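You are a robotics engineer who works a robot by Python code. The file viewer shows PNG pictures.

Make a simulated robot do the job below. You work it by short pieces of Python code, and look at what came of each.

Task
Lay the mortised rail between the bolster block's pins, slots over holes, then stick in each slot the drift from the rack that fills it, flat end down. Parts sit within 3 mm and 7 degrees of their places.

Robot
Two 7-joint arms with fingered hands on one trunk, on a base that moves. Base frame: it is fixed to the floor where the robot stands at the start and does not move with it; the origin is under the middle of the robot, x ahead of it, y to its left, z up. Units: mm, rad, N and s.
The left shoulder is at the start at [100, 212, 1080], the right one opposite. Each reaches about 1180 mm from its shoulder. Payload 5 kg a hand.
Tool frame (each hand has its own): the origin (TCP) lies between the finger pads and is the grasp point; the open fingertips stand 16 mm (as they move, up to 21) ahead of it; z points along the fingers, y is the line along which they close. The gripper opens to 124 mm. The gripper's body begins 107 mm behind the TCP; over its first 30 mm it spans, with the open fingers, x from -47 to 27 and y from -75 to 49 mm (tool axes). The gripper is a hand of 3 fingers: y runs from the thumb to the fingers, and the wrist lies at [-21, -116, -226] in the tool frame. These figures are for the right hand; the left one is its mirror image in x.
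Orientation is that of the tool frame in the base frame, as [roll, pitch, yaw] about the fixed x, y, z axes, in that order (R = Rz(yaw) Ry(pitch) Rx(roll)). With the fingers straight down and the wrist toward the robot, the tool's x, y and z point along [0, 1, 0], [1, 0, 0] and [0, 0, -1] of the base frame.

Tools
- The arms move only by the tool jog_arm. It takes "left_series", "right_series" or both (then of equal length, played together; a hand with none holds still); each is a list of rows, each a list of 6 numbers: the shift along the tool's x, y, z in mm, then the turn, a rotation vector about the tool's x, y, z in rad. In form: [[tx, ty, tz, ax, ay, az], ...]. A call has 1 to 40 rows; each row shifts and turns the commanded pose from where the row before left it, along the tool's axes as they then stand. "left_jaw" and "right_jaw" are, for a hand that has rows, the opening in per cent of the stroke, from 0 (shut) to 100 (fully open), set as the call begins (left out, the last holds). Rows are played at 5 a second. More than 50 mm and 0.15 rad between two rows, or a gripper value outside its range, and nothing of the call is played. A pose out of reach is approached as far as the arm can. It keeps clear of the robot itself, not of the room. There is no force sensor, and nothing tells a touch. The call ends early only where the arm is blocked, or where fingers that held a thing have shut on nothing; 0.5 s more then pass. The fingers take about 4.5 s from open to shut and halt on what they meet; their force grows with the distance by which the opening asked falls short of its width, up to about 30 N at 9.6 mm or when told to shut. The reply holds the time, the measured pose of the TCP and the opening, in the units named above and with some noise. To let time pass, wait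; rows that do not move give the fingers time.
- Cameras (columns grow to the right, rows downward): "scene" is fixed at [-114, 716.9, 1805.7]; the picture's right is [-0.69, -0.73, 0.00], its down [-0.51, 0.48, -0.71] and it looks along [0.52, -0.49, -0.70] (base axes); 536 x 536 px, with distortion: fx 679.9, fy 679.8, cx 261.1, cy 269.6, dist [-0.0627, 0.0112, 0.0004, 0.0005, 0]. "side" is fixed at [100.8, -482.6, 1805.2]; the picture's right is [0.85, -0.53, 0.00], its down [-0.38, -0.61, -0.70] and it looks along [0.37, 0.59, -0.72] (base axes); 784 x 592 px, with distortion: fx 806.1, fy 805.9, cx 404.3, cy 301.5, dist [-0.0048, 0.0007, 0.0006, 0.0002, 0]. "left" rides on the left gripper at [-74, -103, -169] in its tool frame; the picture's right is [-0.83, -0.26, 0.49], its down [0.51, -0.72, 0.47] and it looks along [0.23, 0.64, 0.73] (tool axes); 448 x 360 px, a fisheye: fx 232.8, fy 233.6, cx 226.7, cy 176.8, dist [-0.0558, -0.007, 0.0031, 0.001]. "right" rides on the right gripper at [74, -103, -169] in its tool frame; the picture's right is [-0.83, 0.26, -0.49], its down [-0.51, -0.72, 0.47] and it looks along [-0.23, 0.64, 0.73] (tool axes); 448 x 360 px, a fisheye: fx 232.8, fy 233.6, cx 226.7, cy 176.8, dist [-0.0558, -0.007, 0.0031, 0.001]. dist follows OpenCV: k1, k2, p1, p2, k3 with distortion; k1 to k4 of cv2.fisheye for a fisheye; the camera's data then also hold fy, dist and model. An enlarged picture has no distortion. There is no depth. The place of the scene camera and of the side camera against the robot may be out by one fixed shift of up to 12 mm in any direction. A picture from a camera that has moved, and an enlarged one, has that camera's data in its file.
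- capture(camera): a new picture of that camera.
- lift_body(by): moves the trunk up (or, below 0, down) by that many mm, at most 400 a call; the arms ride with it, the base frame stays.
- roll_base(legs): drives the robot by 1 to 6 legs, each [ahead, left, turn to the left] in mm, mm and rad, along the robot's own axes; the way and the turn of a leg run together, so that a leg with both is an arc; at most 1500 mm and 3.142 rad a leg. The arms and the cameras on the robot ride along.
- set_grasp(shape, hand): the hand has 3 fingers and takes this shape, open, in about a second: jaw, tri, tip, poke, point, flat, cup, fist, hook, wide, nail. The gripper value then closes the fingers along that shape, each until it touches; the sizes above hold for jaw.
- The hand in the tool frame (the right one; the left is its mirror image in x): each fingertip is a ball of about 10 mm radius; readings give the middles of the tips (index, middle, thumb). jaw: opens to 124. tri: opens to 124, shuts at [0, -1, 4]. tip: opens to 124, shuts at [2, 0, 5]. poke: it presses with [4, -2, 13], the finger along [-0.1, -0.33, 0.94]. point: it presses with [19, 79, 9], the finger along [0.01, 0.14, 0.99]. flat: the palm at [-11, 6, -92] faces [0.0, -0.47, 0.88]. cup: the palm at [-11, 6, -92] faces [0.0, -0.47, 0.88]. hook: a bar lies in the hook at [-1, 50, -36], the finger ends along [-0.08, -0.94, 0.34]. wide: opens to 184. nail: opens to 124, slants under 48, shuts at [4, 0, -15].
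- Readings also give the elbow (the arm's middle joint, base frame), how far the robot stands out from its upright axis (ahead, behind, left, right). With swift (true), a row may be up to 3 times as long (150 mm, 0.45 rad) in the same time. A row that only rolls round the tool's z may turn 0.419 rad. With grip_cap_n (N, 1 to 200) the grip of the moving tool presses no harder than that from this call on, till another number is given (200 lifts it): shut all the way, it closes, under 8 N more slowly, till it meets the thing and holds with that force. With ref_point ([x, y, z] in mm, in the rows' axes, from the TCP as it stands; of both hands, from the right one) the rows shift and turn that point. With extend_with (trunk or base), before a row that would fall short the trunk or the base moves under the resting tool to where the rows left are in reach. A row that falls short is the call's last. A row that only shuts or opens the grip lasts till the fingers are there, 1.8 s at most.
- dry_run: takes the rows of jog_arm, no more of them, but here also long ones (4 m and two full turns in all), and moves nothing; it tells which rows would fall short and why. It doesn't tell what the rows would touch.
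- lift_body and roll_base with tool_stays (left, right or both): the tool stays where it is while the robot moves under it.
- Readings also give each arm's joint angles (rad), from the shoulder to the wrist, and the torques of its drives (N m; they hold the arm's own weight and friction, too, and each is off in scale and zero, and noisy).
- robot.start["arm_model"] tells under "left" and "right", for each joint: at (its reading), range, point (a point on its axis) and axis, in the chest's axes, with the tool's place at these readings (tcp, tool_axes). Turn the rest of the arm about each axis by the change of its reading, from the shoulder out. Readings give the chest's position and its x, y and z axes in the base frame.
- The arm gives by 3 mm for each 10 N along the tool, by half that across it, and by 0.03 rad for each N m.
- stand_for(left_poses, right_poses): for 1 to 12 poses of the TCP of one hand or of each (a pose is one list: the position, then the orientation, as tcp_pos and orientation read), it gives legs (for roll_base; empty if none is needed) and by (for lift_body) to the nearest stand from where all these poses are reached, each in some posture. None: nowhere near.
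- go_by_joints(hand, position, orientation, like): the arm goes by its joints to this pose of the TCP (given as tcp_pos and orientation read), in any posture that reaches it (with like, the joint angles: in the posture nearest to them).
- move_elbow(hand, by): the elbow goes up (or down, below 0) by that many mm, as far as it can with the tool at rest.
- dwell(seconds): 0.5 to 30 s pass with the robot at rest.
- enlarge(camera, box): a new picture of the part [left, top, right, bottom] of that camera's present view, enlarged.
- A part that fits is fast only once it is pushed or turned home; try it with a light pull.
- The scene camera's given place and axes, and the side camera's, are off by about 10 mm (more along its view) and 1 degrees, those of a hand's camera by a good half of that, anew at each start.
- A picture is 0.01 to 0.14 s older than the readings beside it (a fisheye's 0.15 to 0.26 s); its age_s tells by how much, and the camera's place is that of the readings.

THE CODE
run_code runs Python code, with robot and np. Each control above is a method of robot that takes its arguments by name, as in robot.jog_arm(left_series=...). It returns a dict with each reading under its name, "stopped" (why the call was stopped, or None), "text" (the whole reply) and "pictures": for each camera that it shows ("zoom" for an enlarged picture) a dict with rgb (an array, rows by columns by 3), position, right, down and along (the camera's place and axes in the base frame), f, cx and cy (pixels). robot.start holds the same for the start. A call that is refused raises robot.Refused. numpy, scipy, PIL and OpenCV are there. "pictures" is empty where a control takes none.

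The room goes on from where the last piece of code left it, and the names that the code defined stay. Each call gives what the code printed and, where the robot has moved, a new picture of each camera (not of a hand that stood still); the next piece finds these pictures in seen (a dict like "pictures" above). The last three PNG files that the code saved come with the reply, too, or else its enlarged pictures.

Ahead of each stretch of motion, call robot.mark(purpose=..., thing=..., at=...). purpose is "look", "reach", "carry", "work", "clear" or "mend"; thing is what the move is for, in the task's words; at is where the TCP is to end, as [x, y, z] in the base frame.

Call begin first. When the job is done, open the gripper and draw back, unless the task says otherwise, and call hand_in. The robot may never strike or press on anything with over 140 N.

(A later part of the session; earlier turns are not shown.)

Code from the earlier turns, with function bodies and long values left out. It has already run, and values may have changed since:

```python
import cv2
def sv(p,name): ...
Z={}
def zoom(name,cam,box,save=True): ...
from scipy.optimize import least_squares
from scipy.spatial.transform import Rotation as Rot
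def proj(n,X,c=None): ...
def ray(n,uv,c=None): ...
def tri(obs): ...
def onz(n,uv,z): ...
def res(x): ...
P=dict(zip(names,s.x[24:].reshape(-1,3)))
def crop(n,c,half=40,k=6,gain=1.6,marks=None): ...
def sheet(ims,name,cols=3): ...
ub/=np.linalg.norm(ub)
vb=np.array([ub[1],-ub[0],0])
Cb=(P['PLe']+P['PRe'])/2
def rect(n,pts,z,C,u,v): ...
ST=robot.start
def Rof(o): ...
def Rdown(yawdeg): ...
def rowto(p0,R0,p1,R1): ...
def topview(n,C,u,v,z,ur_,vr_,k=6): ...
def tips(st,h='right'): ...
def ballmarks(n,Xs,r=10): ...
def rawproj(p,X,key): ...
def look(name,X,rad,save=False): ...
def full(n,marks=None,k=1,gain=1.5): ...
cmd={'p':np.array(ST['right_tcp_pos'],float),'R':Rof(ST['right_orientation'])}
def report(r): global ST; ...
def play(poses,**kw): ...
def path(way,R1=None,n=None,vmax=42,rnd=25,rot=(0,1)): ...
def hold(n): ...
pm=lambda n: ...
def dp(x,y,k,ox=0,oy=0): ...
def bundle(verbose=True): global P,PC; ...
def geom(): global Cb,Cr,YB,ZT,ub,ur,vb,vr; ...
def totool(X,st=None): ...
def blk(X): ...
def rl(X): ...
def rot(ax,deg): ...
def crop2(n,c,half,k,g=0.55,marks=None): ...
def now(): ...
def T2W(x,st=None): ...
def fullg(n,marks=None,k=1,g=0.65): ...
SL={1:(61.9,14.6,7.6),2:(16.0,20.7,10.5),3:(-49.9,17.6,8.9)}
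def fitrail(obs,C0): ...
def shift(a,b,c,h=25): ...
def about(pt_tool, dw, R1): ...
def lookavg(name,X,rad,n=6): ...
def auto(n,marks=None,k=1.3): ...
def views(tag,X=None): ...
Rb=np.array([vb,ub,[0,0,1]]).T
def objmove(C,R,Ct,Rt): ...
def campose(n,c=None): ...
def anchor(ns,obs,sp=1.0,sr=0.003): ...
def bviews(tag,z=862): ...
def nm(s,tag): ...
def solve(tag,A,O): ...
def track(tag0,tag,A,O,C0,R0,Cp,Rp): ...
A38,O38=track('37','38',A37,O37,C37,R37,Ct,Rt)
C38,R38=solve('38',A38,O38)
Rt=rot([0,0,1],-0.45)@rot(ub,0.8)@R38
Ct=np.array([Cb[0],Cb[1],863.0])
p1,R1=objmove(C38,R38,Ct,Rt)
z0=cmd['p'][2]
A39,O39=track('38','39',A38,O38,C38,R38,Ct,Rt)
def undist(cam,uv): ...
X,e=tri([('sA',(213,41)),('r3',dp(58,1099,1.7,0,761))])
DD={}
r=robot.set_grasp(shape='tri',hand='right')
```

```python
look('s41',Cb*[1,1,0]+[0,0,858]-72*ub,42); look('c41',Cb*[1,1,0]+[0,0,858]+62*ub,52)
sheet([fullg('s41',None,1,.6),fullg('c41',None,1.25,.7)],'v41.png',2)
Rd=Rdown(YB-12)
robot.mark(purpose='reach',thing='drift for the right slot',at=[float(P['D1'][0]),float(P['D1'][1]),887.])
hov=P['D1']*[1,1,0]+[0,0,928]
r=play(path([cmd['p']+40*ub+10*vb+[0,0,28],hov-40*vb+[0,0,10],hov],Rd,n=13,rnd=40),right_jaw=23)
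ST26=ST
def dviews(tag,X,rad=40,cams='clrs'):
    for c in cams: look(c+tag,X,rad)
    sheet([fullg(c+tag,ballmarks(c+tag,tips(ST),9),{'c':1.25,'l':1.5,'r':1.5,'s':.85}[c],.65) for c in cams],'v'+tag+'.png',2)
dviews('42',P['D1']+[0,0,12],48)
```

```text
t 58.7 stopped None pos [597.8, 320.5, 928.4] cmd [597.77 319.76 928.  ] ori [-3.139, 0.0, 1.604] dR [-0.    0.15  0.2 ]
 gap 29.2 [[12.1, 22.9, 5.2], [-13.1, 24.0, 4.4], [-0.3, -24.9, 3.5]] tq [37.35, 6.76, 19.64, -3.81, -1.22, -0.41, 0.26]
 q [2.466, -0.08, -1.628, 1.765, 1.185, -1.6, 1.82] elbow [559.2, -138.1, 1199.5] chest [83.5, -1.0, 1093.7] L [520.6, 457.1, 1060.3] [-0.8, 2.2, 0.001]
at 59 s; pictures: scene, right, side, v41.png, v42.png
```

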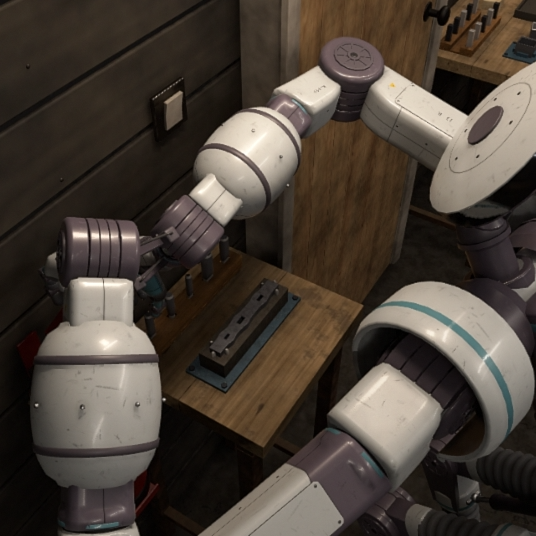

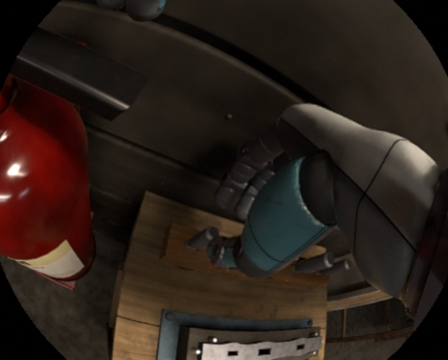

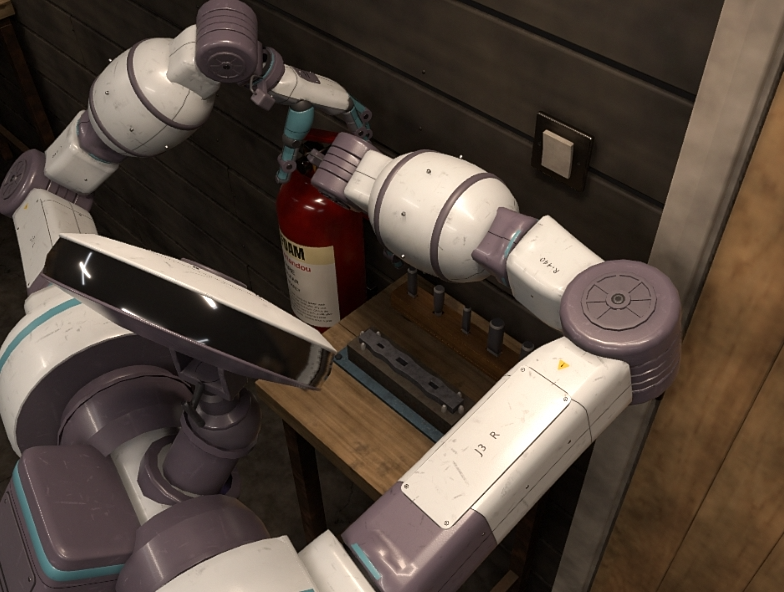

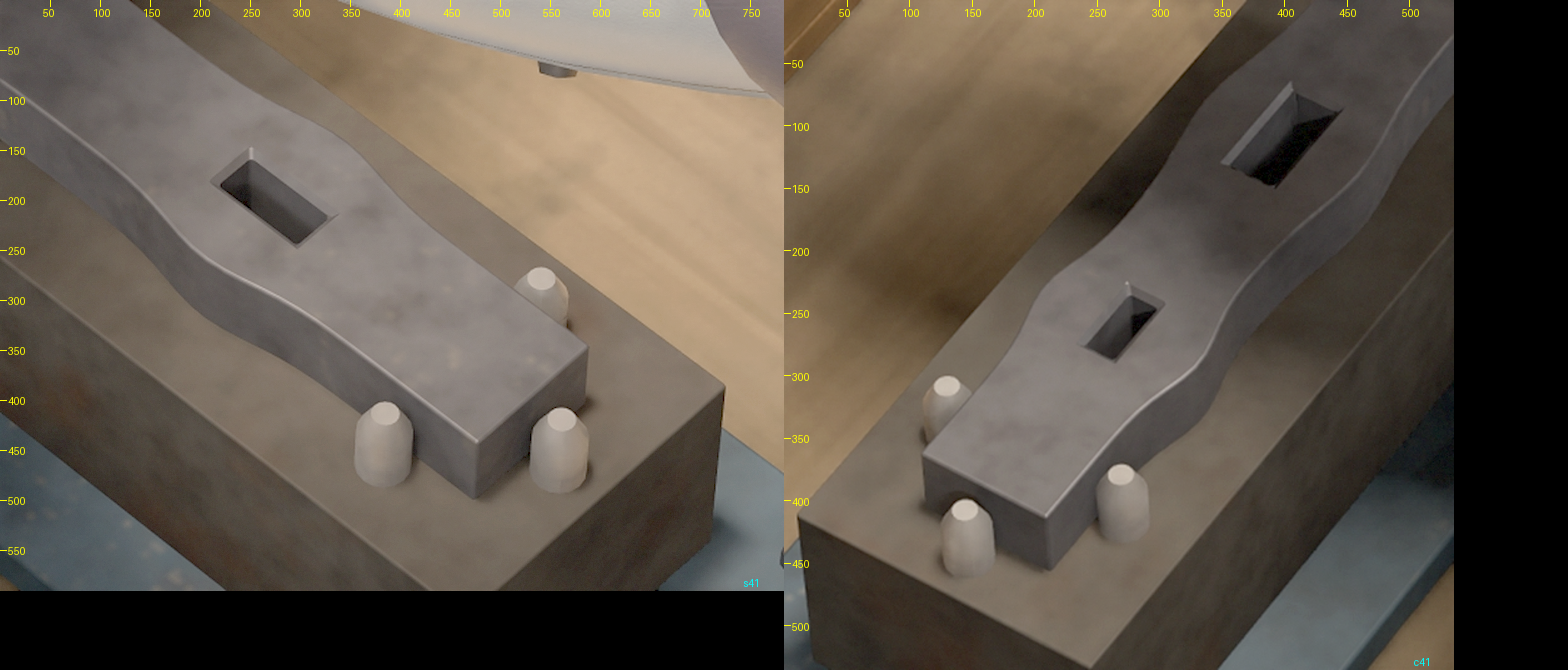

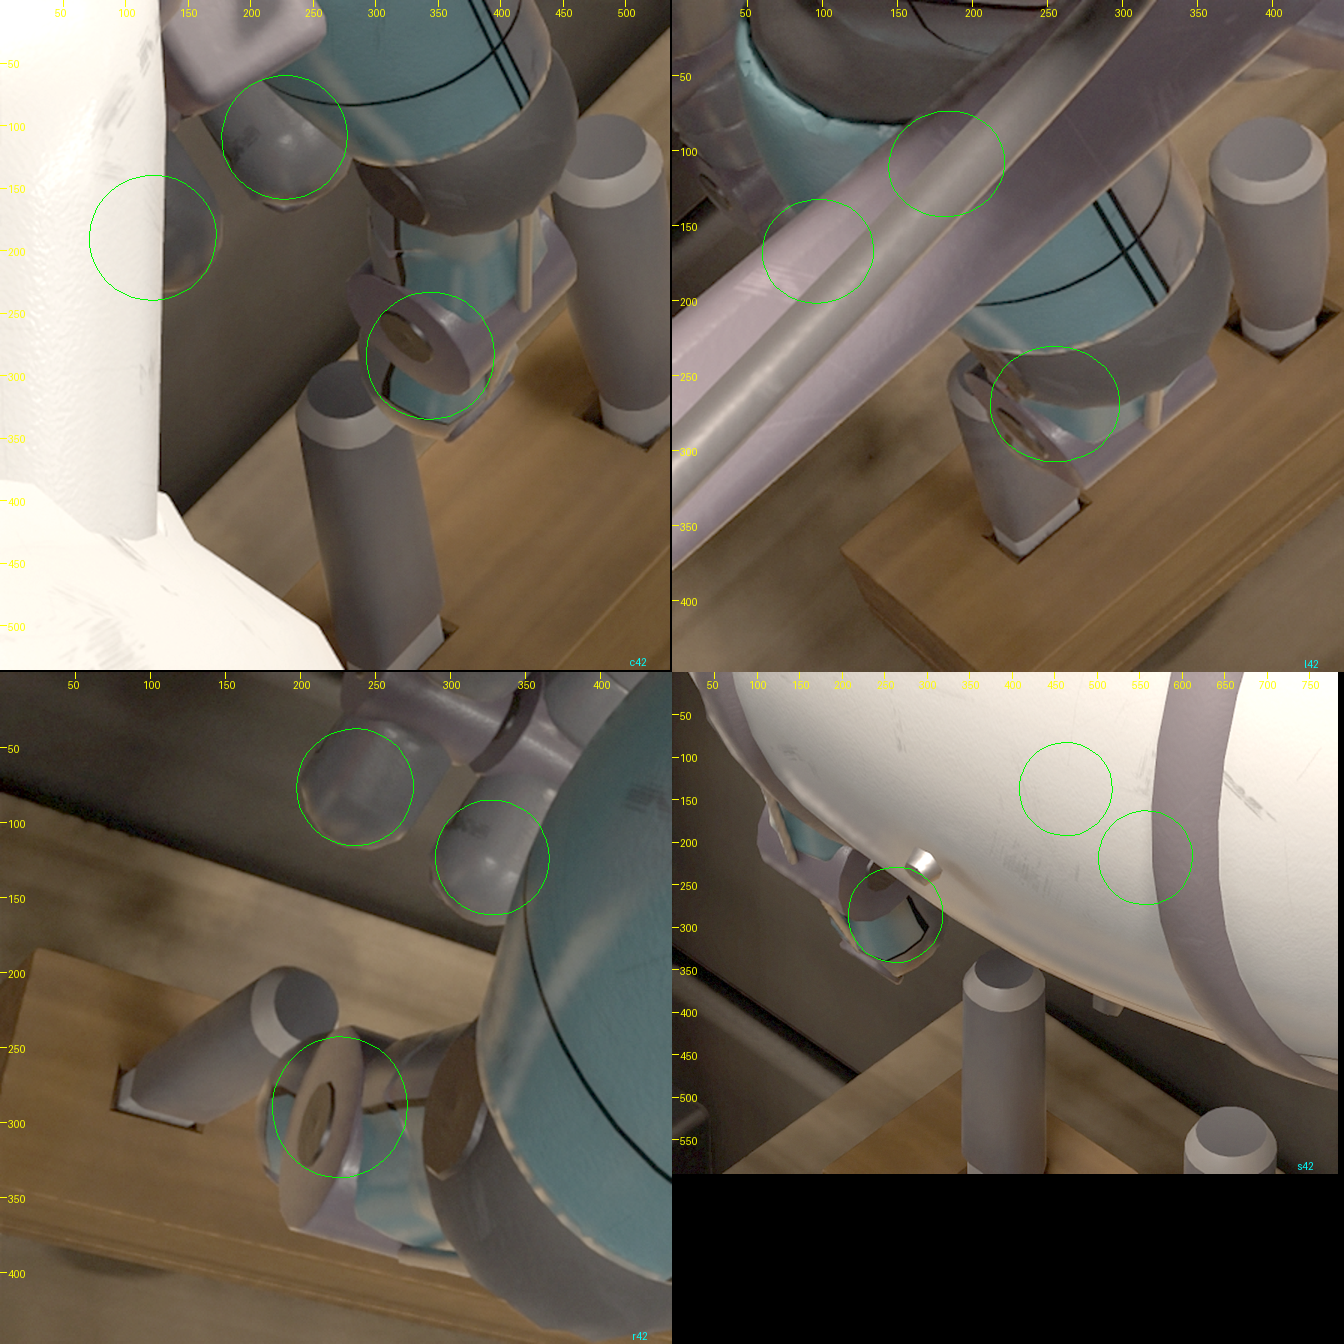

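```python
for i in (1,2,3):
    X=Cb*[1,1,0]+[0,0,860]+SL[i][0]*ub
    lookavg(f'cS{i}',X,25,3); lookavg(f'sS{i}',X,25,3)
sheet([crop2(f'cS{i}',(268,268),130,2,.6) for i in (1,2,3)]+[crop2(f'sS{i}',(392,295),130,2,.5) for i in (1,2,3)],'slots.png',3)
tg=P['D1']*[1,1,0]+[0,0,887]-Rd@[-0.4,2.5,0]+[0,-0.6,0]
r=play(path([tg*[1,1,0]+[0,0,915],tg],n=5))
print(totool(P['D1']))
ST27=ST
dviews('43',P['D1']+[0,0,-15],40)
```

```text
t 60.1 stopped None pos [594.3, 320.0, 887.6] cmd [595.26 319.49 887.  ] ori [-3.14, 0.0, 1.604] dR [-0.    0.09  0.2 ]
 gap 29.2 [[12.1, 22.9, 5.2], [-13.1, 24.0, 4.4], [-0.3, -24.9, 3.5]] tq [38.02, 4.48, 19.79, -2.77, -1.26, -0.41, 0.28]
 q [2.372, -0.084, -1.637, 1.782, 1.094, -1.628, 1.838] elbow [566.5, -134.3, 1157.5] chest [83.6, 0.3, 1094.2] L [520.6, 457.0, 1060.2] [-0.8, 2.2, 0.001]
[ -0.35   3.45 -10.19]
at 60 s; pictures: scene, right, side, slots.png, v43.png
```

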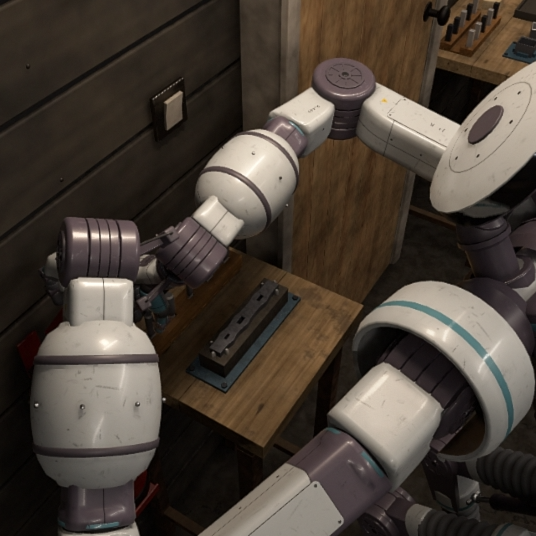

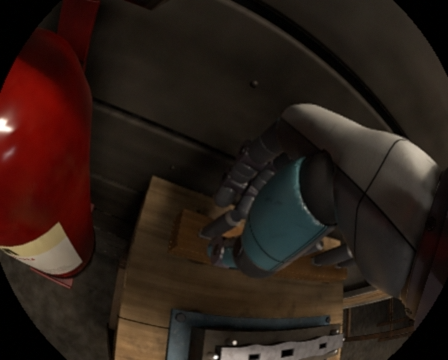

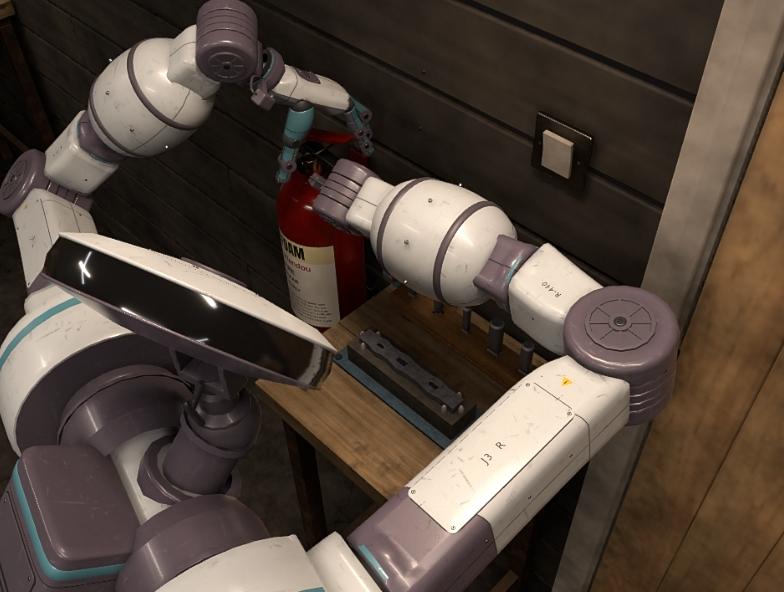

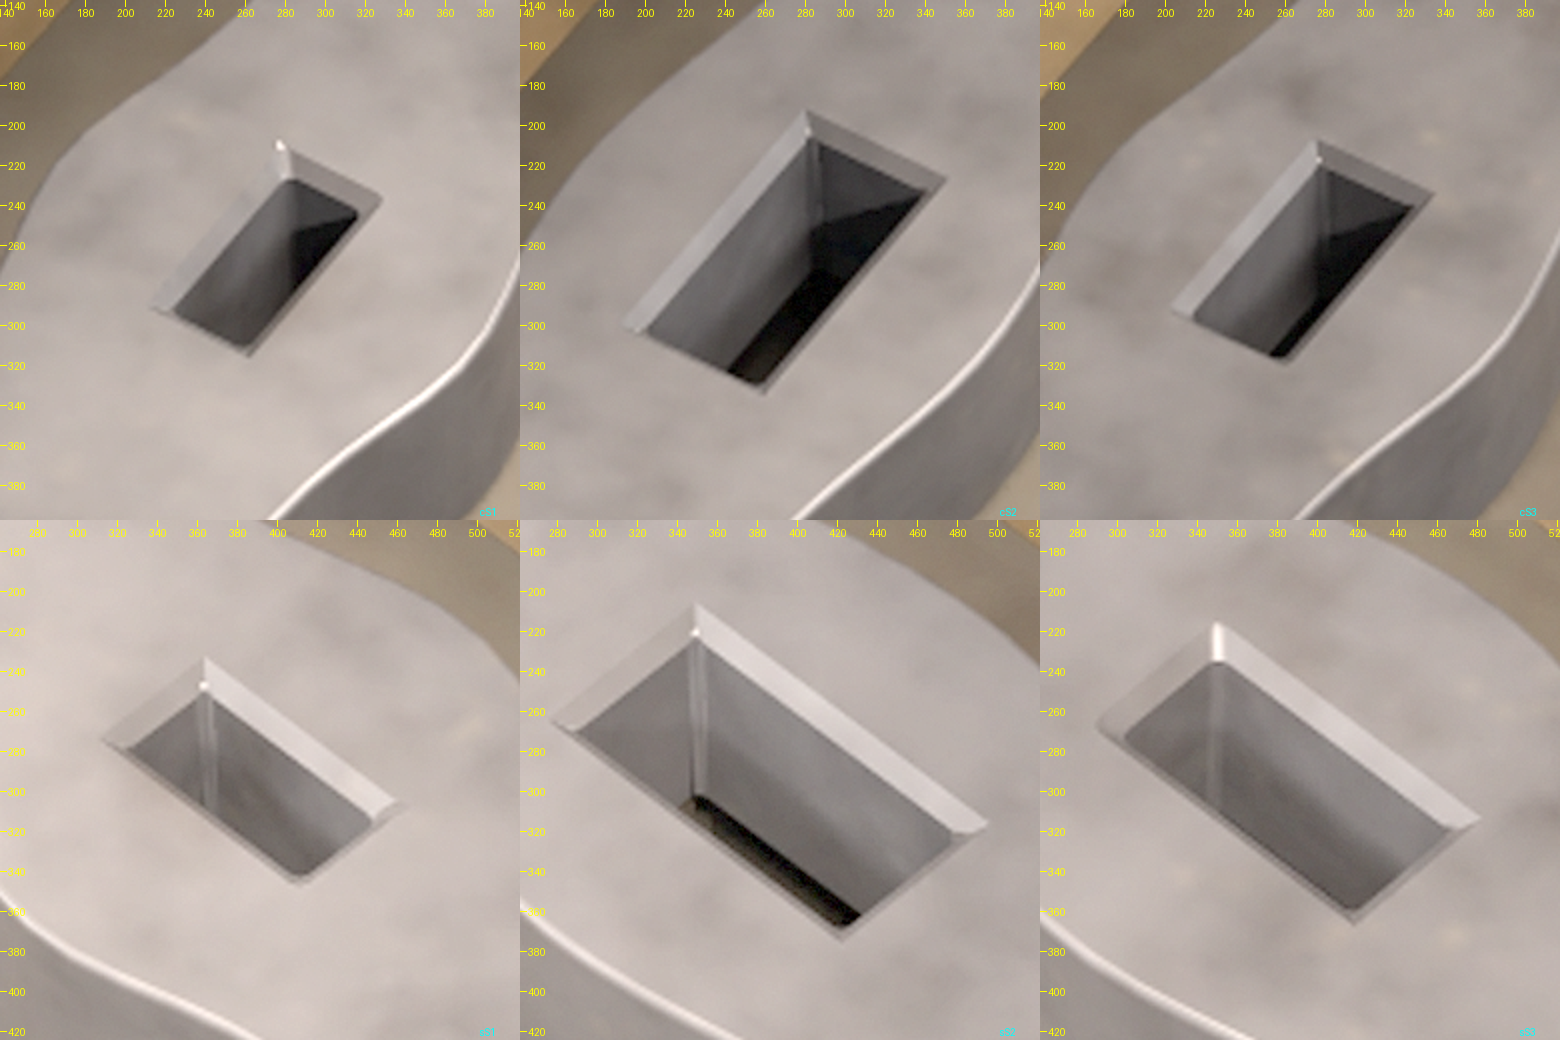

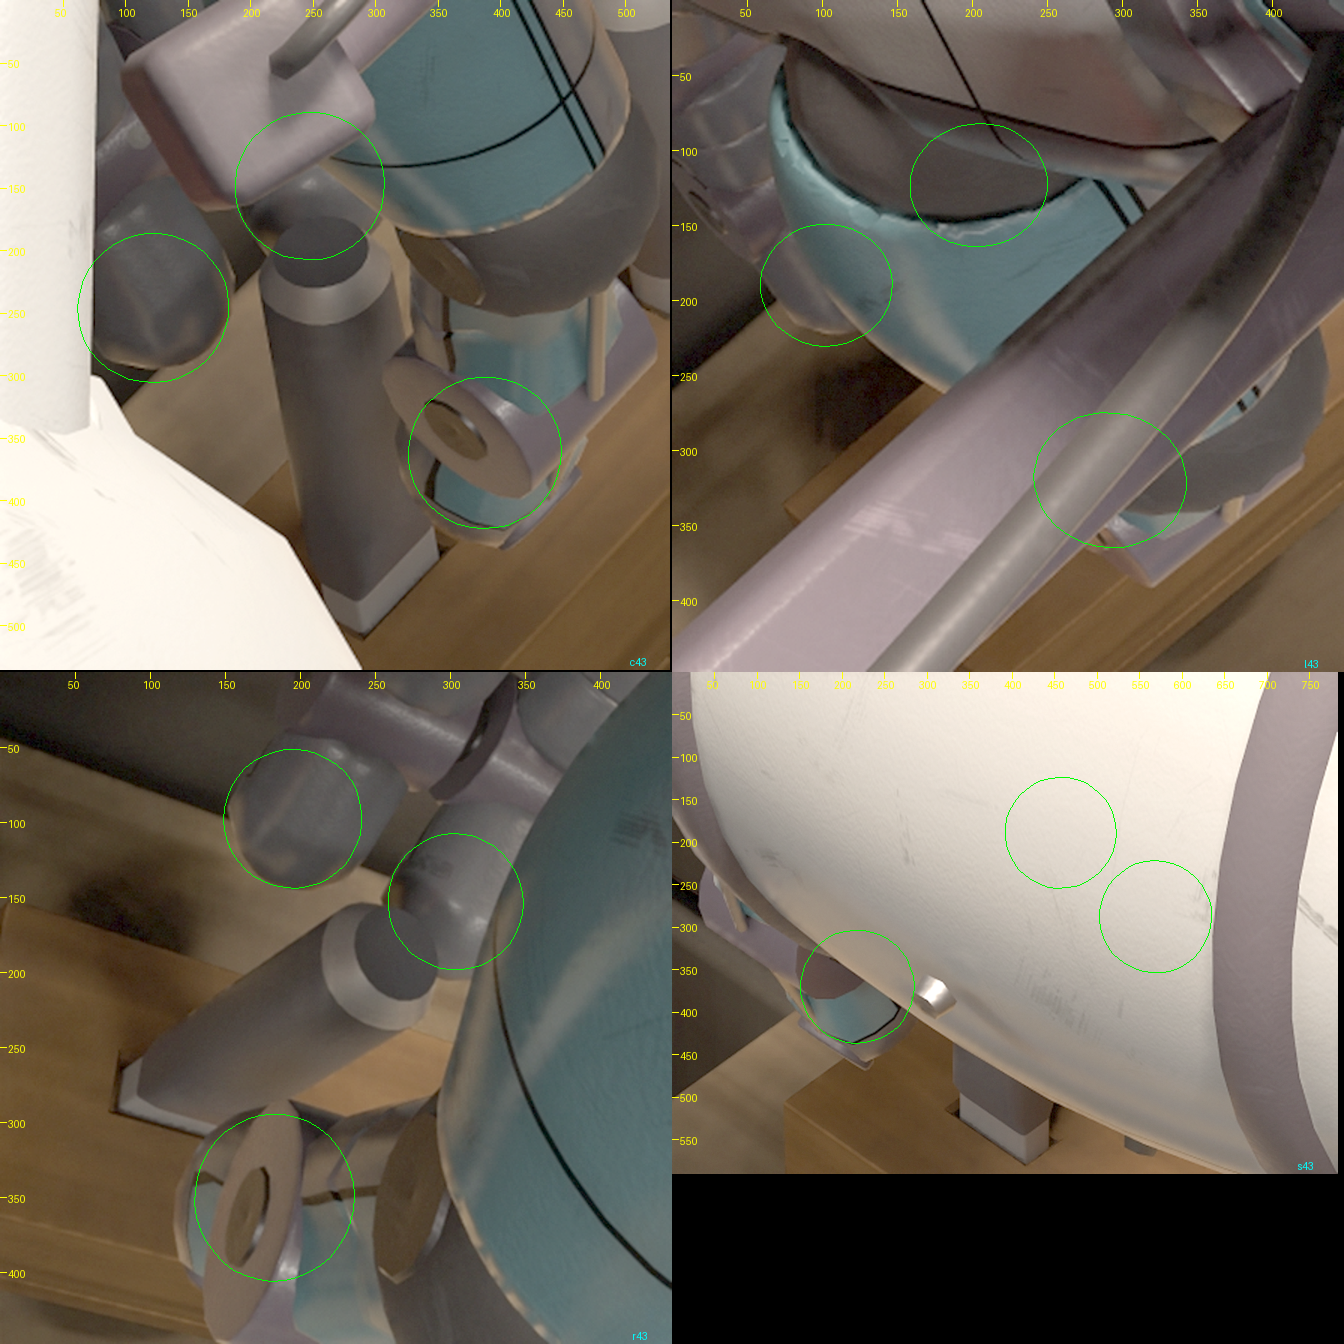

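```python
SC={1:dict(c=[(211.5,291),(261,317),(329.5,237),(277,207)],s=[(364,232),(310.5,274),(411,348),(464.5,307)]),
2:dict(c=[(188,300),(259,336),(352,226.5),(280,191.5)],s=[(349,204.5),(275,265),(421.5,375.5),(496.5,316)]),
3:dict(c=[(201,292),(259,321),(336,234),(275.5,206)],s=[(350,214),(288,267),(418,367),(482.5,313)])}
SP={}
for i in SC:
    Xs=[]
    for k,a,b in zip(['Lf','Ln','Rn','Rf'],SC[i]['c'],SC[i]['s']):
        X,e=tri([(f'cS{i}',a),(f'sS{i}',b)]); Xs.append(X); P[f'S{i}{k}']=X
    Xs=np.array(Xs); SP[i]=Xs.mean(0); print(i,SP[i],blk(SP[i]),[np.linalg.norm(Xs[j]-Xs[(j+1)%4]).round(1) for j in range(4)],Xs[:,2])
for i,pts in {1:[(364,248),(324,279.5),(411,343),(448,315)],2:[(349,221),(288,271),(422,371),(480,322)],3:[(350,232),(302,272),(417,360),(467,318.5)]}.items():
    Xs=[onz(f'sS{i}',p,SP[i][2]-1) for p in pts]; print('inner',[np.linalg.norm(Xs[j]-Xs[(j+1)%4]).round(1) for j in range(4)])
r=play(hold(3),right_jaw=0,grip_cap_n=10)
ST28=ST
dviews('44',P['D1']+[0,0,-15],40,'cr')
```

```text
1 [484.88 233.13 861.23] [ 62.03  -0.44 861.23] [np.float64(7.4), np.float64(14.4), np.float64(7.6), np.float64(14.5)] [861.24 861.04 861.15 861.49]
2 [495.63 188.6  861.25] [ 16.22  -0.55 861.25] [np.float64(10.4), np.float64(20.4), np.float64(10.6), np.float64(20.5)] [861.37 861.08 861.27 861.25]
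3 [511.26 124.74 861.25] [-49.51  -0.49 861.25] [np.float64(8.7), np.float64(17.4), np.float64(9.1), np.float64(17.4)] [861.36 861.06 861.3  861.28]
inner [np.float64(5.8), np.float64(12.3), np.float64(5.2), np.float64(12.5)]
inner [np.float64(8.8), np.float64(18.5), np.float64(8.5), np.float64(18.4)]
inner [np.float64(6.8), np.float64(15.3), np.float64(7.1), np.float64(15.3)]
t 62.0 stopped None pos [594.3, 320.3, 887.4] cmd [595.26 319.49 887.  ] ori [-3.14, 0.0, 1.604] dR [-0.    0.09  0.2 ]
 gap 5.3 [[11.4, 12.3, 4.7], [-12.3, 9.8, 4.5], [-0.2, -15.6, 3.2]] tq [38.49, 4.5, 19.8, -2.43, -1.09, -0.44, 0.26]
 q [2.372, -0.084, -1.639, 1.782, 1.094, -1.628, 1.838] elbow [566.5, -134.3, 1157.5] chest [83.5, 0.4, 1094.2] L [520.5, 457.1, 1060.3] [-0.8, 2.2, 0.001]
at 62 s; pictures: scene, right, side, v44.png
```

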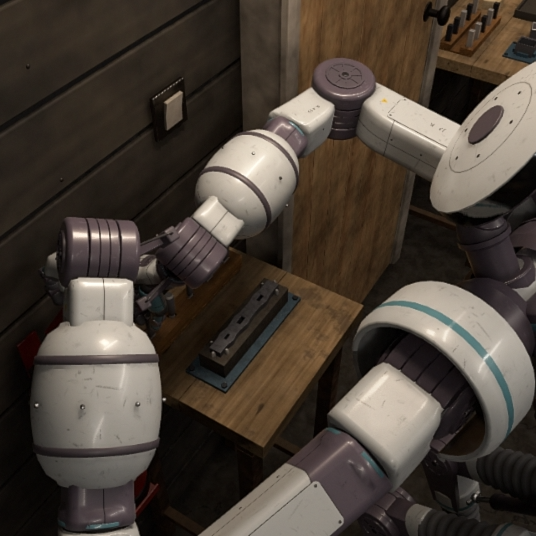

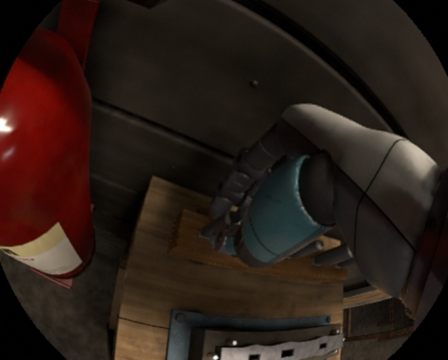

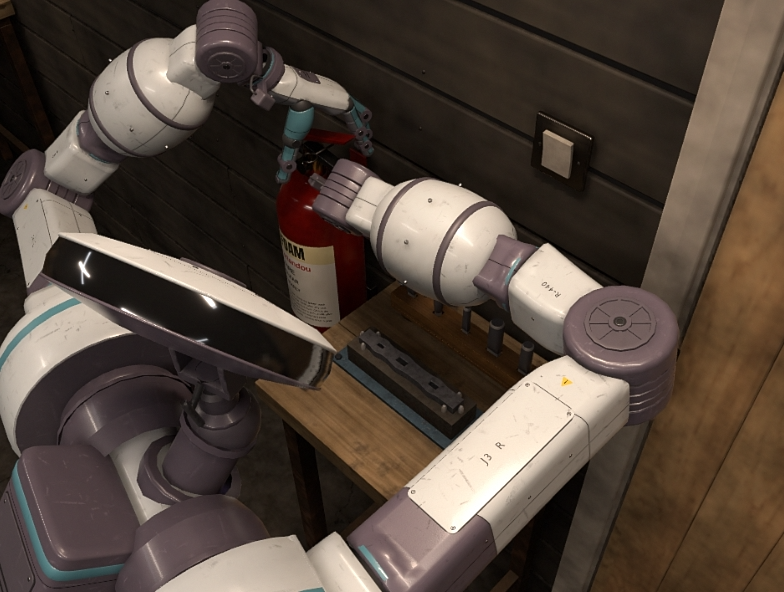

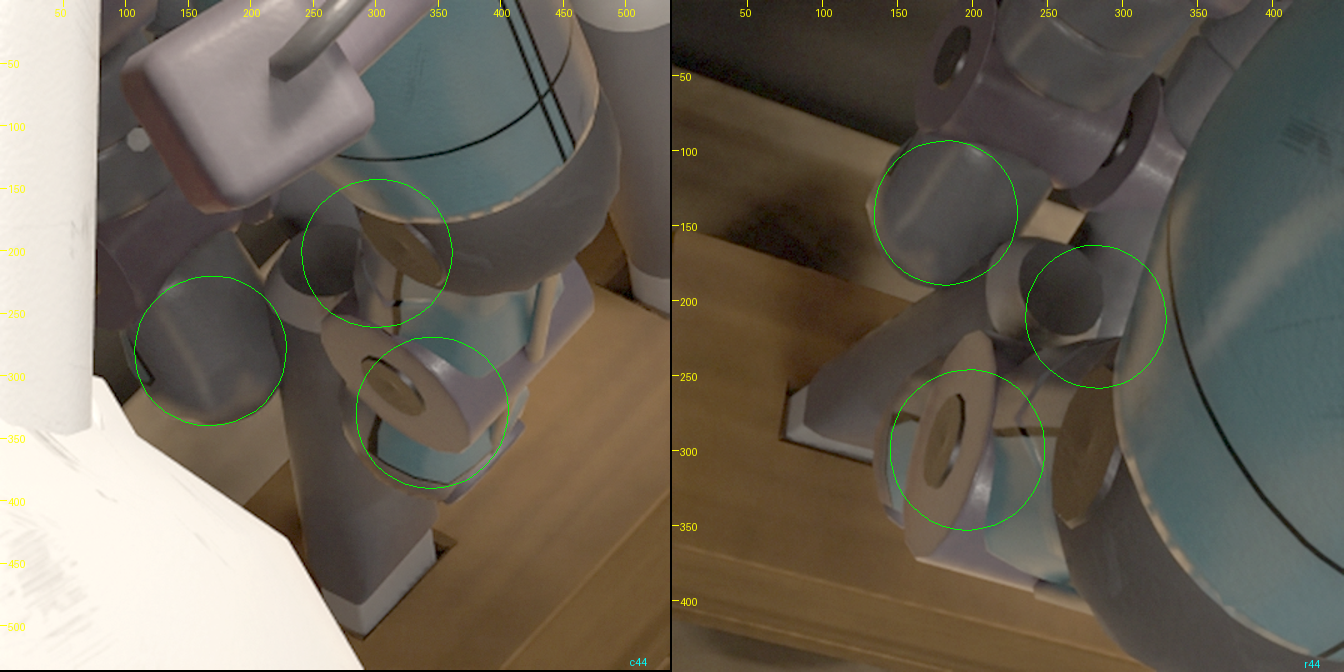

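```python
robot.mark(purpose='carry',thing='drift for the right slot',at=[float(SP[3][0]-2),float(SP[3][1]),908.])
r=play(hold(1)+path([cmd['p']+[0,0,64]],n=9))
ST29=ST
def dviews(tag,X,rad=40,cams='clrs',balls=False,marks=None):
    for c in cams: lookavg(c+tag,X,rad*(0.75 if c=='l' else 1),2)
    sheet([fullg(c+tag,(ballmarks(c+tag,tips(ST),9) if balls else [])+(marks(c+tag) if marks else []),{'c':1.25,'l':1.5,'r':1.5,'s':.85}[c],.65) for c in cams],'v'+tag+'.png',2)
dviews('45',T2W([0,2,50]),45)
```

```text
t 64.3 stopped None pos [595.6, 321.0, 951.6] cmd [595.26 319.49 951.  ] ori [-3.14, 0.0, 1.604] dR [-0.    0.09  0.2 ]
 gap 6.3 [[12.9, 11.5, 5.0], [-12.5, 8.2, 4.8], [0.2, -13.5, 2.7]] tq [38.42, 6.35, 20.65, -4.07, -1.32, -0.47, 0.23]
 q [2.447, -0.077, -1.557, 1.759, 1.176, -1.669, 1.785] elbow [562.5, -140.2, 1191.4] chest [85.0, -0.8, 1090.7] L [520.6, 457.2, 1060.3] [-0.8, 2.2, 0.001]
at 64 s; pictures: scene, right, side, v45.png
```

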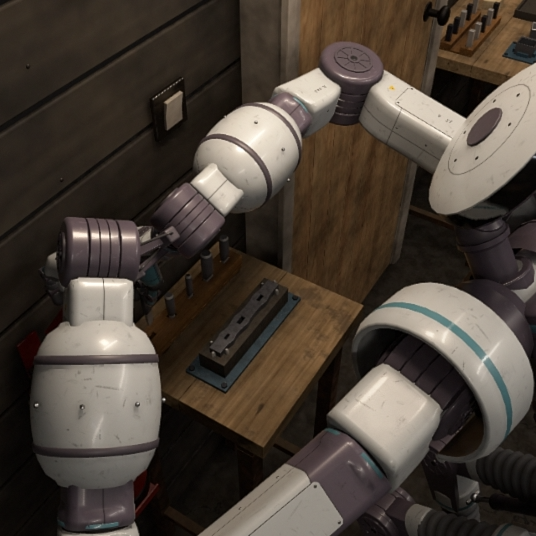

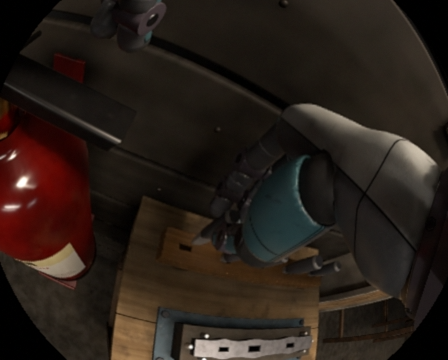

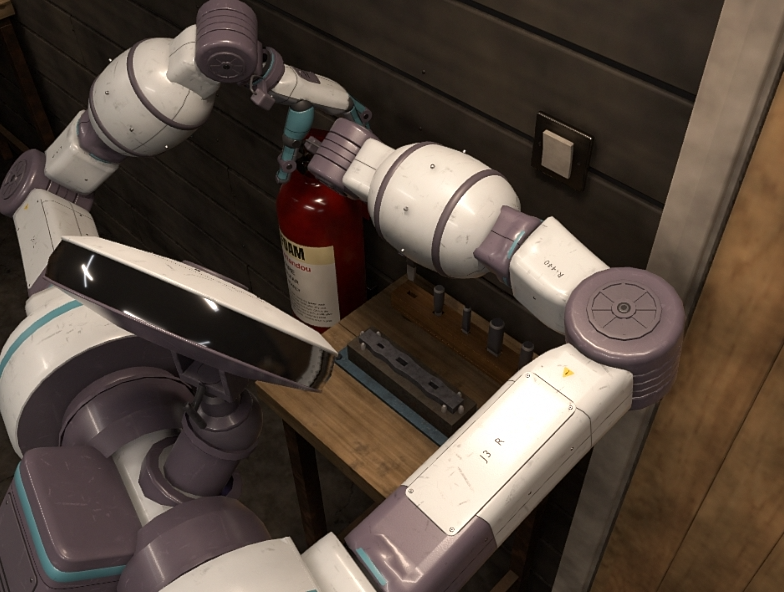

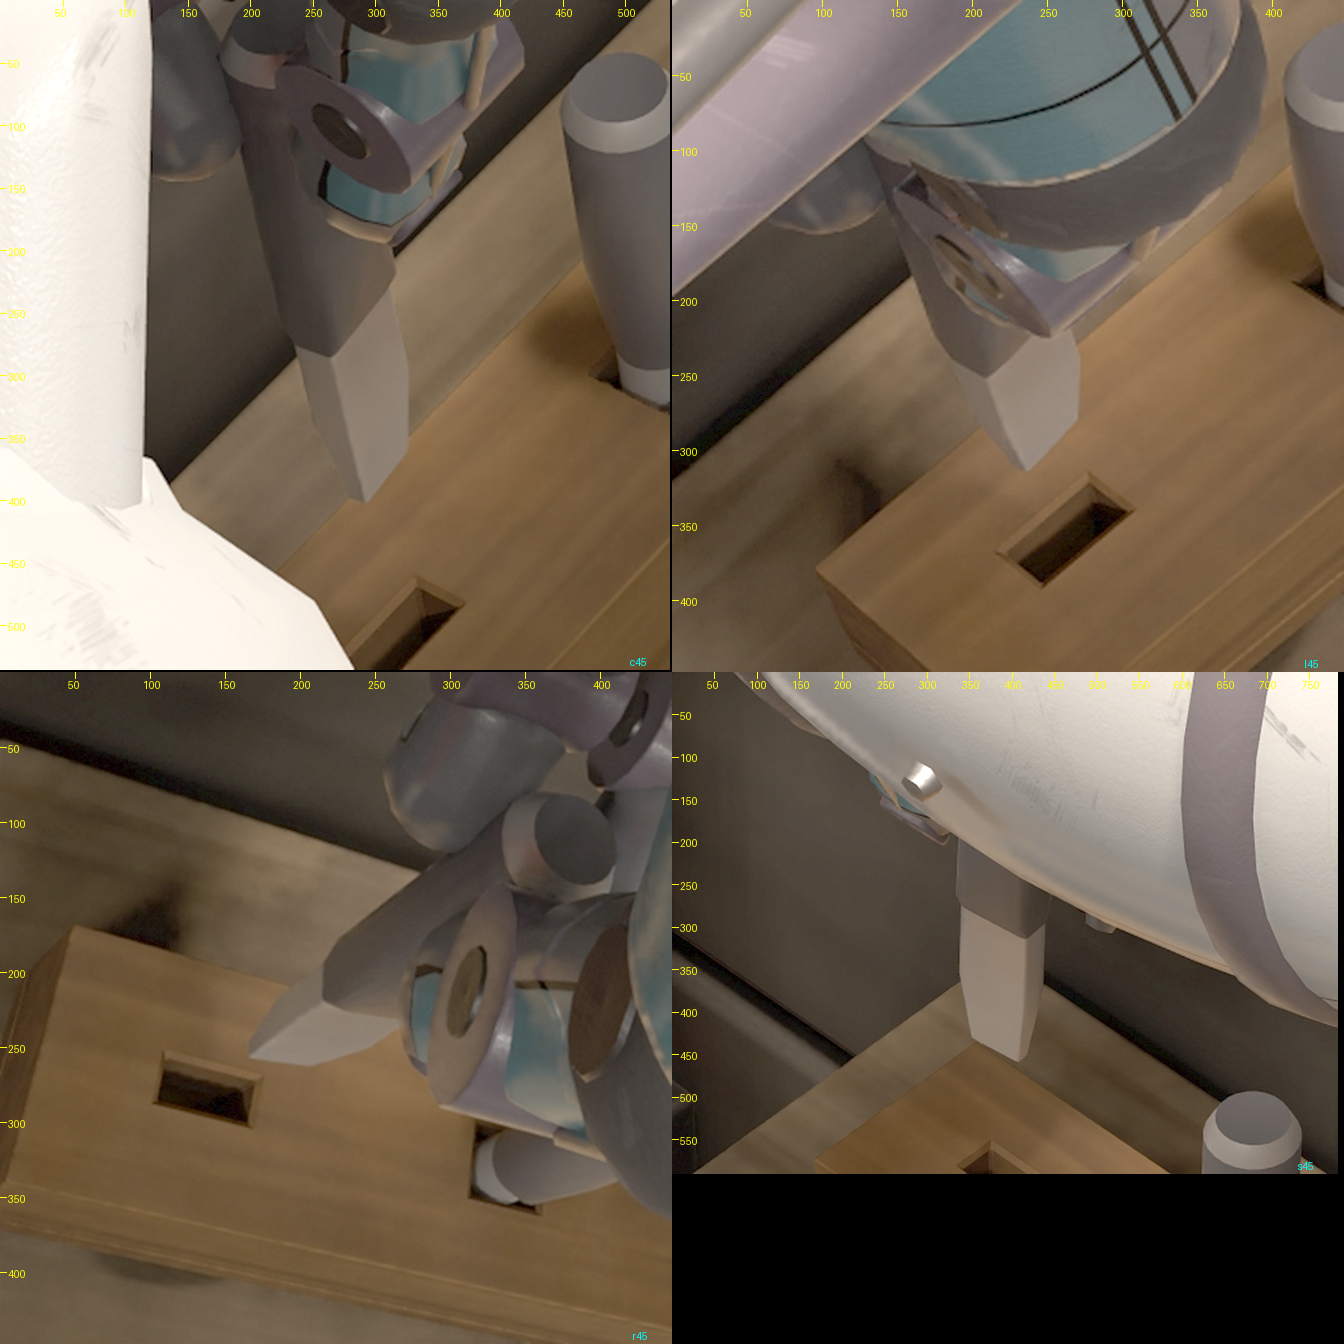

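```python
DM={'D1':dict(L=14.4,W=5.9,H=P['D1'][2]-841.0),'D3':dict(L=11.5,W=4.5,H=P['D3'][2]-841.0),'D5':dict(L=17.5,W=7.4,H=P['D5'][2]-841.0)}
def dpt(d,k,sh=None):
    m=DM[d]; D,l,w=sh if sh is not None else m['sh']
    if k=='top': return np.array([0,0,m['H']])
    if k=='tip': return np.array([0,0,-D])
    su={'L':1,'R':-1}[k[1]]; sv_={'f':1,'n':-1}[k[2]]
    return np.array([sv_*m['W']/2,su*m['L']/2,0]) if k[0]=='s' else np.array([sv_*w/2,su*l/2,-D])
def fitdrift(d,obs,C0,free=False):
    def res(x):
        R=Rot.from_rotvec(x[3:6]).as_matrix(); sh=x[6:] if free else None
        return np.concatenate([(proj(n,x[:3]+R@dpt(d,k,sh))-uv) for n,k,uv in obs]+([(x[6:]-[33,DM[d]['L']*.7,DM[d]['W']*.4])/2] if free else []))
    s=least_squares(res,np.r_[C0,0,0,0.24,[33,10,2.5] if free else []],x_scale='jac'); R=Rot.from_rotvec(s.x[3:6]).as_matrix()
    if free: DM[d]['sh']=s.x[6:]; print('shape',s.x[6:])
    print(d,'C',s.x[:3],'yaw,tiltv,tiltu',Rot.from_matrix(R).as_euler('ZXY',degrees=True),'rms',np.sqrt(np.mean(s.fun**2)).round(2),'max',np.abs(s.fun).max().round(1),'tip',blk(s.x[:3]+R@dpt(d,'tip')))
    return s.x[:3],R
def pk(tag,c,x,y): return {'c':dp(x,y,1.25),'l':dp(x,y,1.5,672),'r':dp(x,y,1.5,0,672),'s':dp(x,y,.85,672,672)}[c]
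def mk(tag,L): return [(c+tag,k,pk(tag,c,x,y)) for c,k,x,y in L]
# rack hole corners as anchors
hA=tri([('sA',(165.5,299.5)),('cA',(182.5,423.5))])[0]; hB=tri([('sA',(106,258.5)),('cA',(140,468))])[0]; print(hA,hB)
anchor(['l45'],[('l45',hA,pk('45','l',1137,510)),('l45',hB,pk('45','l',1042,589))])
anchor(['r45'],[('r45',hA,pk('45','r',253,1129)),('r45',hB,pk('45','r',152,1103))])
C1,Rr1=fitdrift('D1',mk('45',[('c','sLf',295,347),('c','sLn',331,358),('c','sRn',390,285),('c','tLn',367,503),('c','tLf',353,498),('c','tRn',408,447),
('l','sLf',956,363),('l','sLn',986,379),('l','tLn',1028,471),('l','tRn',1079,418),
('r','sLn',322,1002),('r','sLf',323,964),('r','top',574,843),('r','tLn',249,1058),('r','tRn',308,1067),
('s','sLn',961,906),('s','sRn',1027,940),('s','sRf',1046,921),('s','tLn',973,1037),('s','tRn',1019,1062)]),T2W([0,2,47]),True)
print('top in tool',totool(C1+Rr1@dpt('D1','top')),'tip',totool(C1+Rr1@dpt('D1','tip')))
```

```text
[595.52 309.41 837.07] [591.04 327.67 837.07]
anchor ['l45'] [-0.47  0.    0.  ] [-0.   -0.09 -0.02] res [ 0.2 -0.6 -0.2  0.6]
anchor ['r45'] [-0.59 -0.35 -0.08] [ 0.06 -0.09  0.  ] res [ 0.2 -0.4 -0.3  0.4]
shape [32.49 10.48  2.76]
D1 C [596.2  320.13 905.37] yaw,tiltv,tiltu [21.64 -0.47  1.59] rms 1.9 max 4.8 tip [119.8  127.46 872.89]
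top in tool [  0.08   1.88 -10.53] tip [-1.44 -0.06 78.71]
at 64 s; pictures: none, as the robot has not moved
```

```python
def aim(d,i,C,R,tipz,Rt=None,dxy=(0,0)):
    Rt=Rb if Rt is None else Rt
    T=SP[i]*[1,1,0]+[0,0,tipz]+dxy[0]*ub+dxy[1]*vb
    return objmove(C,R,T-Rt@dpt(d,'tip'),Rt)
p1,R1=aim('D1',3,C1,Rr1,866)
r=play(path([cmd['p']-60*vb-35*ub+[0,0,8],p1+[0,0,14],p1],R1,n=12,rnd=30,rot=(0.05,0.9)))
ST30=ST
dviews('46',SP[3]+[0,0,28],48)
```

```text
t 67.1 stopped None pos [509.1, 123.9, 943.6] cmd [509.3 123.5 944.1] ori [3.125, -0.017, 1.466] dR [0.03 0.38 0.22]
 gap 6.4 [[12.9, 12.8, 5.7], [-12.5, 8.2, 4.8], [0.2, -13.5, 2.7]] tq [34.72, 2.76, 17.13, -4.86, -1.2, -0.9, 0.25]
 q [2.51, 0.251, -1.576, 2.302, 1.269, -1.778, 2.124] elbow [549.4, -296.4, 1216.7] chest [83.9, -0.2, 1092.5] L [520.7, 457.2, 1060.1] [-0.8, 2.2, 0.001]
at 67 s; pictures: scene, right, side, v46.png
```

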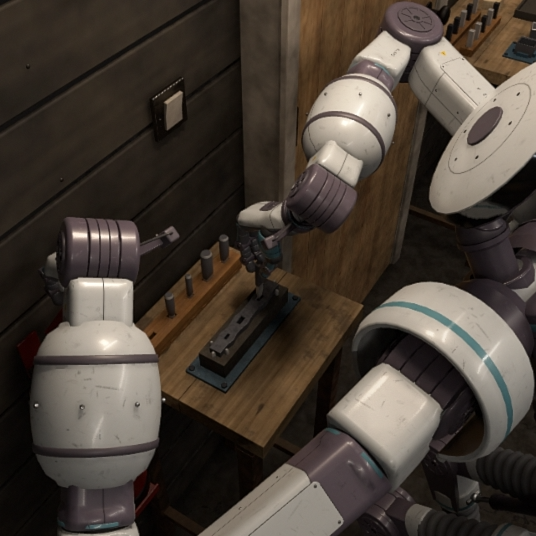

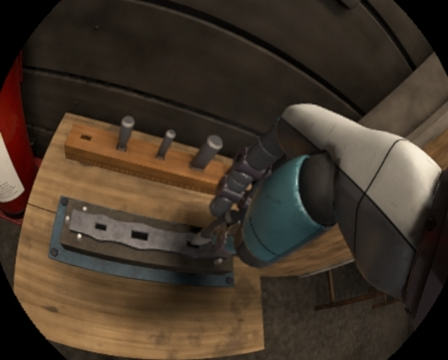

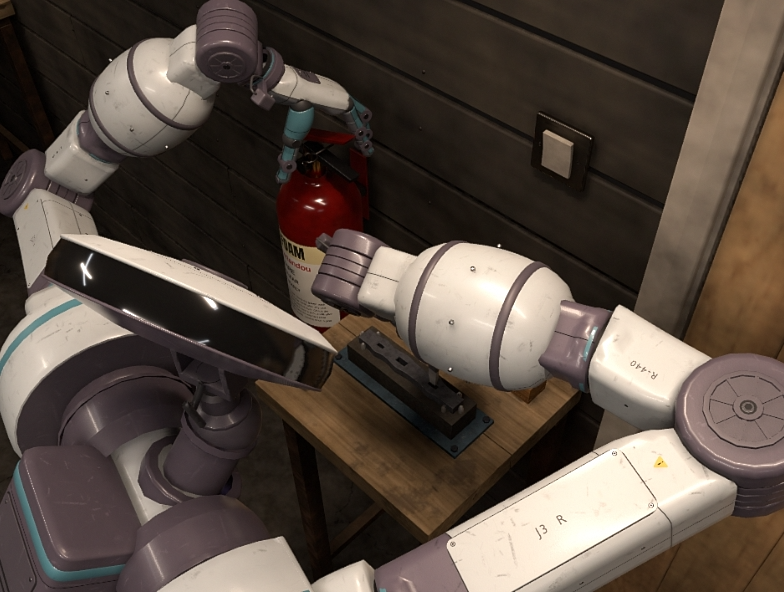

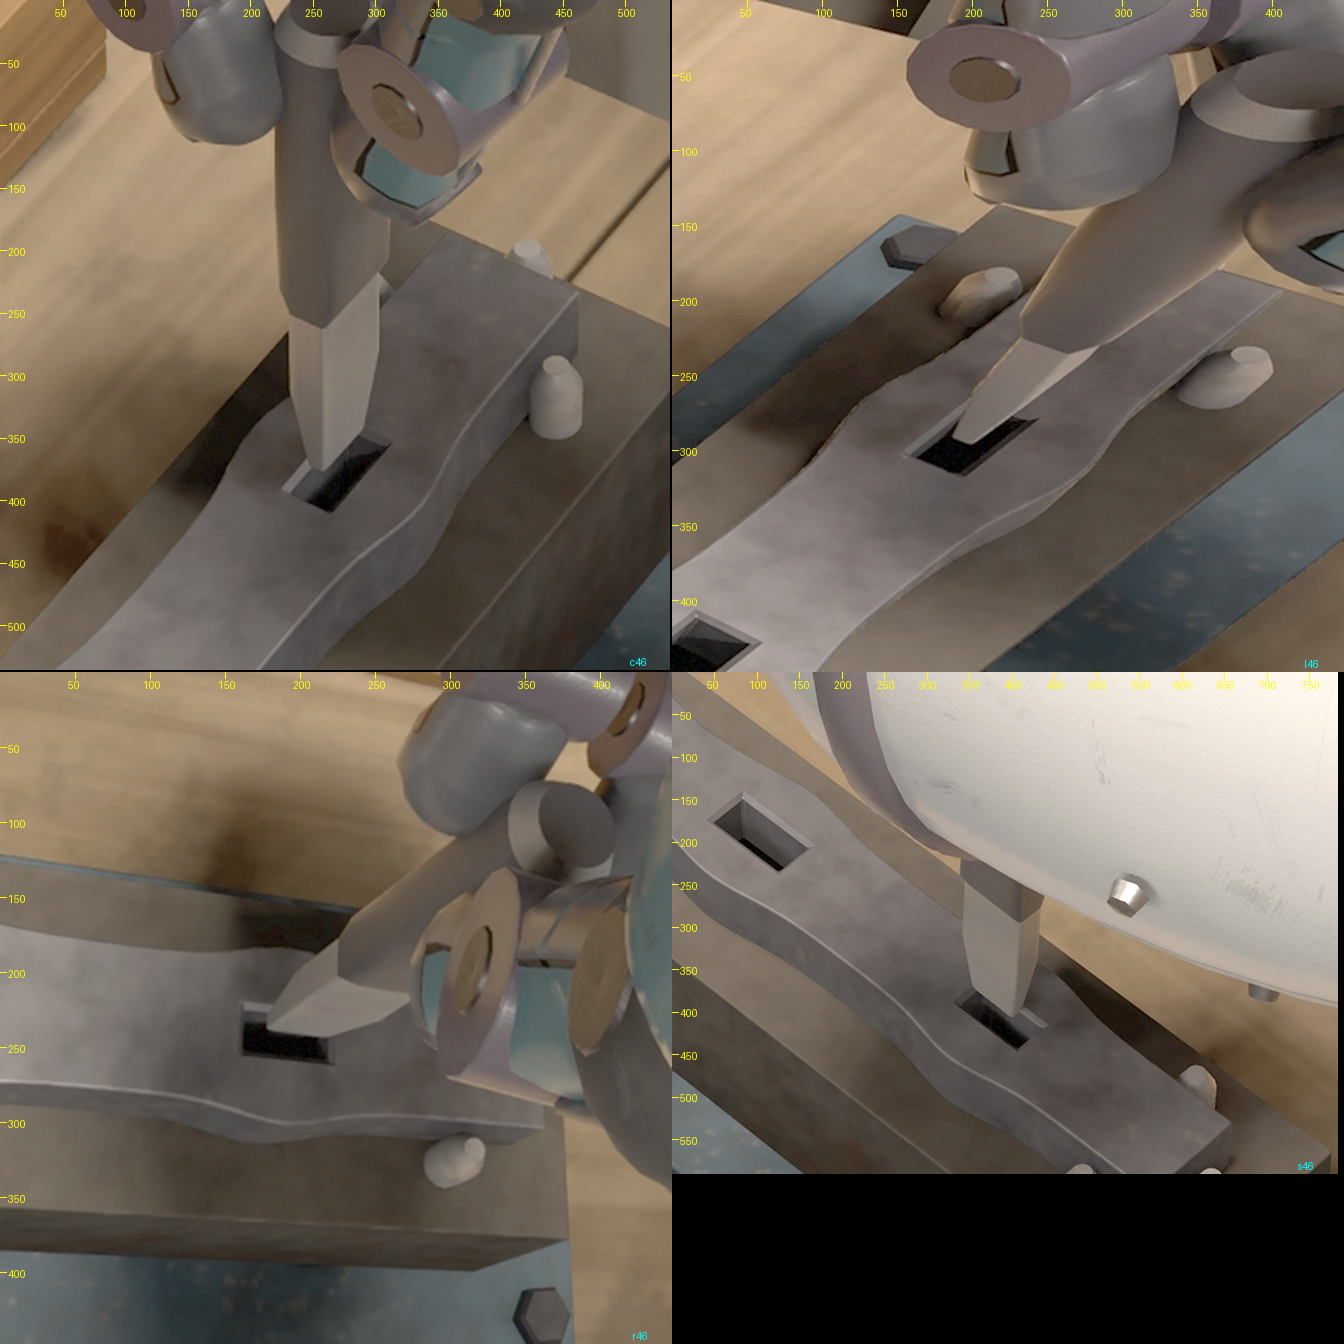

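```python
def anch(tag,L):
    for c in 'clrs':
        o=[(c+tag,k,pk(tag,c,x,y)) for cc,k,x,y in L if cc==c]
        if o: anchor([c+tag],o,*((1.2,.003) if c in 'lr' else (.5,.0002)))
anch('46',[('l','S3Lf',902,454),('l','S3Ln',961,477),('l','PRn',1249,355),('l','PRf',1000,275),('l','S2Rn',764,643),('r','S3Lf',242,1002),('r','S3Ln',240,1056),('r','S3Rn',335,1066),('r','PRn',474,1148),('r','BRn',570,1240),('r','hRn',543,1317)])
C1,Rr1=fitdrift('D1',mk('46',[('c','sLf',288,315),('c','sLn',323,329),('c','sRn',380,268),('c','tLn',323,472),('c','tLf',309,466),('c','tRn',364,428),
('l','sLf',1021,338),('l','sLn',1071,353),('l','tLn',973,444),('l','tLf',953,438),
('r','sLn',339,976),('r','sLf',337,941),('r','top',576,824),('r','tLn',267,1030),('r','tRn',324,1037),
('s','sLn',965,890),('s','sRn',1020,923),('s','sRf',1041,906),('s','tLn',974,989),('s','tRn',1014,1016)]),SP[3]+[0,0,37],True)
print(blk(SP[3]))
```

```text
anchor ['l46'] [ 0.49 -0.37  0.77] [ 0.   -0.1   0.07] res [-0.6 -1.   0.2  0.5 -0.1  0.3  0.2  0.5  0.3 -0.3]
anchor ['r46'] [-0.81 -0.67  0.24] [ 0.17  0.03 -0.02] res [ 0.2  0.  -1.  -0.8  0.8  0.2  0.2  1.6 -1.2 -0.8  1.1 -0.4]
shape [32.37 10.34  2.46]
D1 C [511.13 124.81 898.34] yaw,tiltv,tiltu [13.65  0.55  0.7 ] rms 2.28 max 10.2 tip [-49.1   -1.   865.97]
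[-49.51  -0.49 861.25]
at 67 s; pictures: none, as the robot has not moved
```

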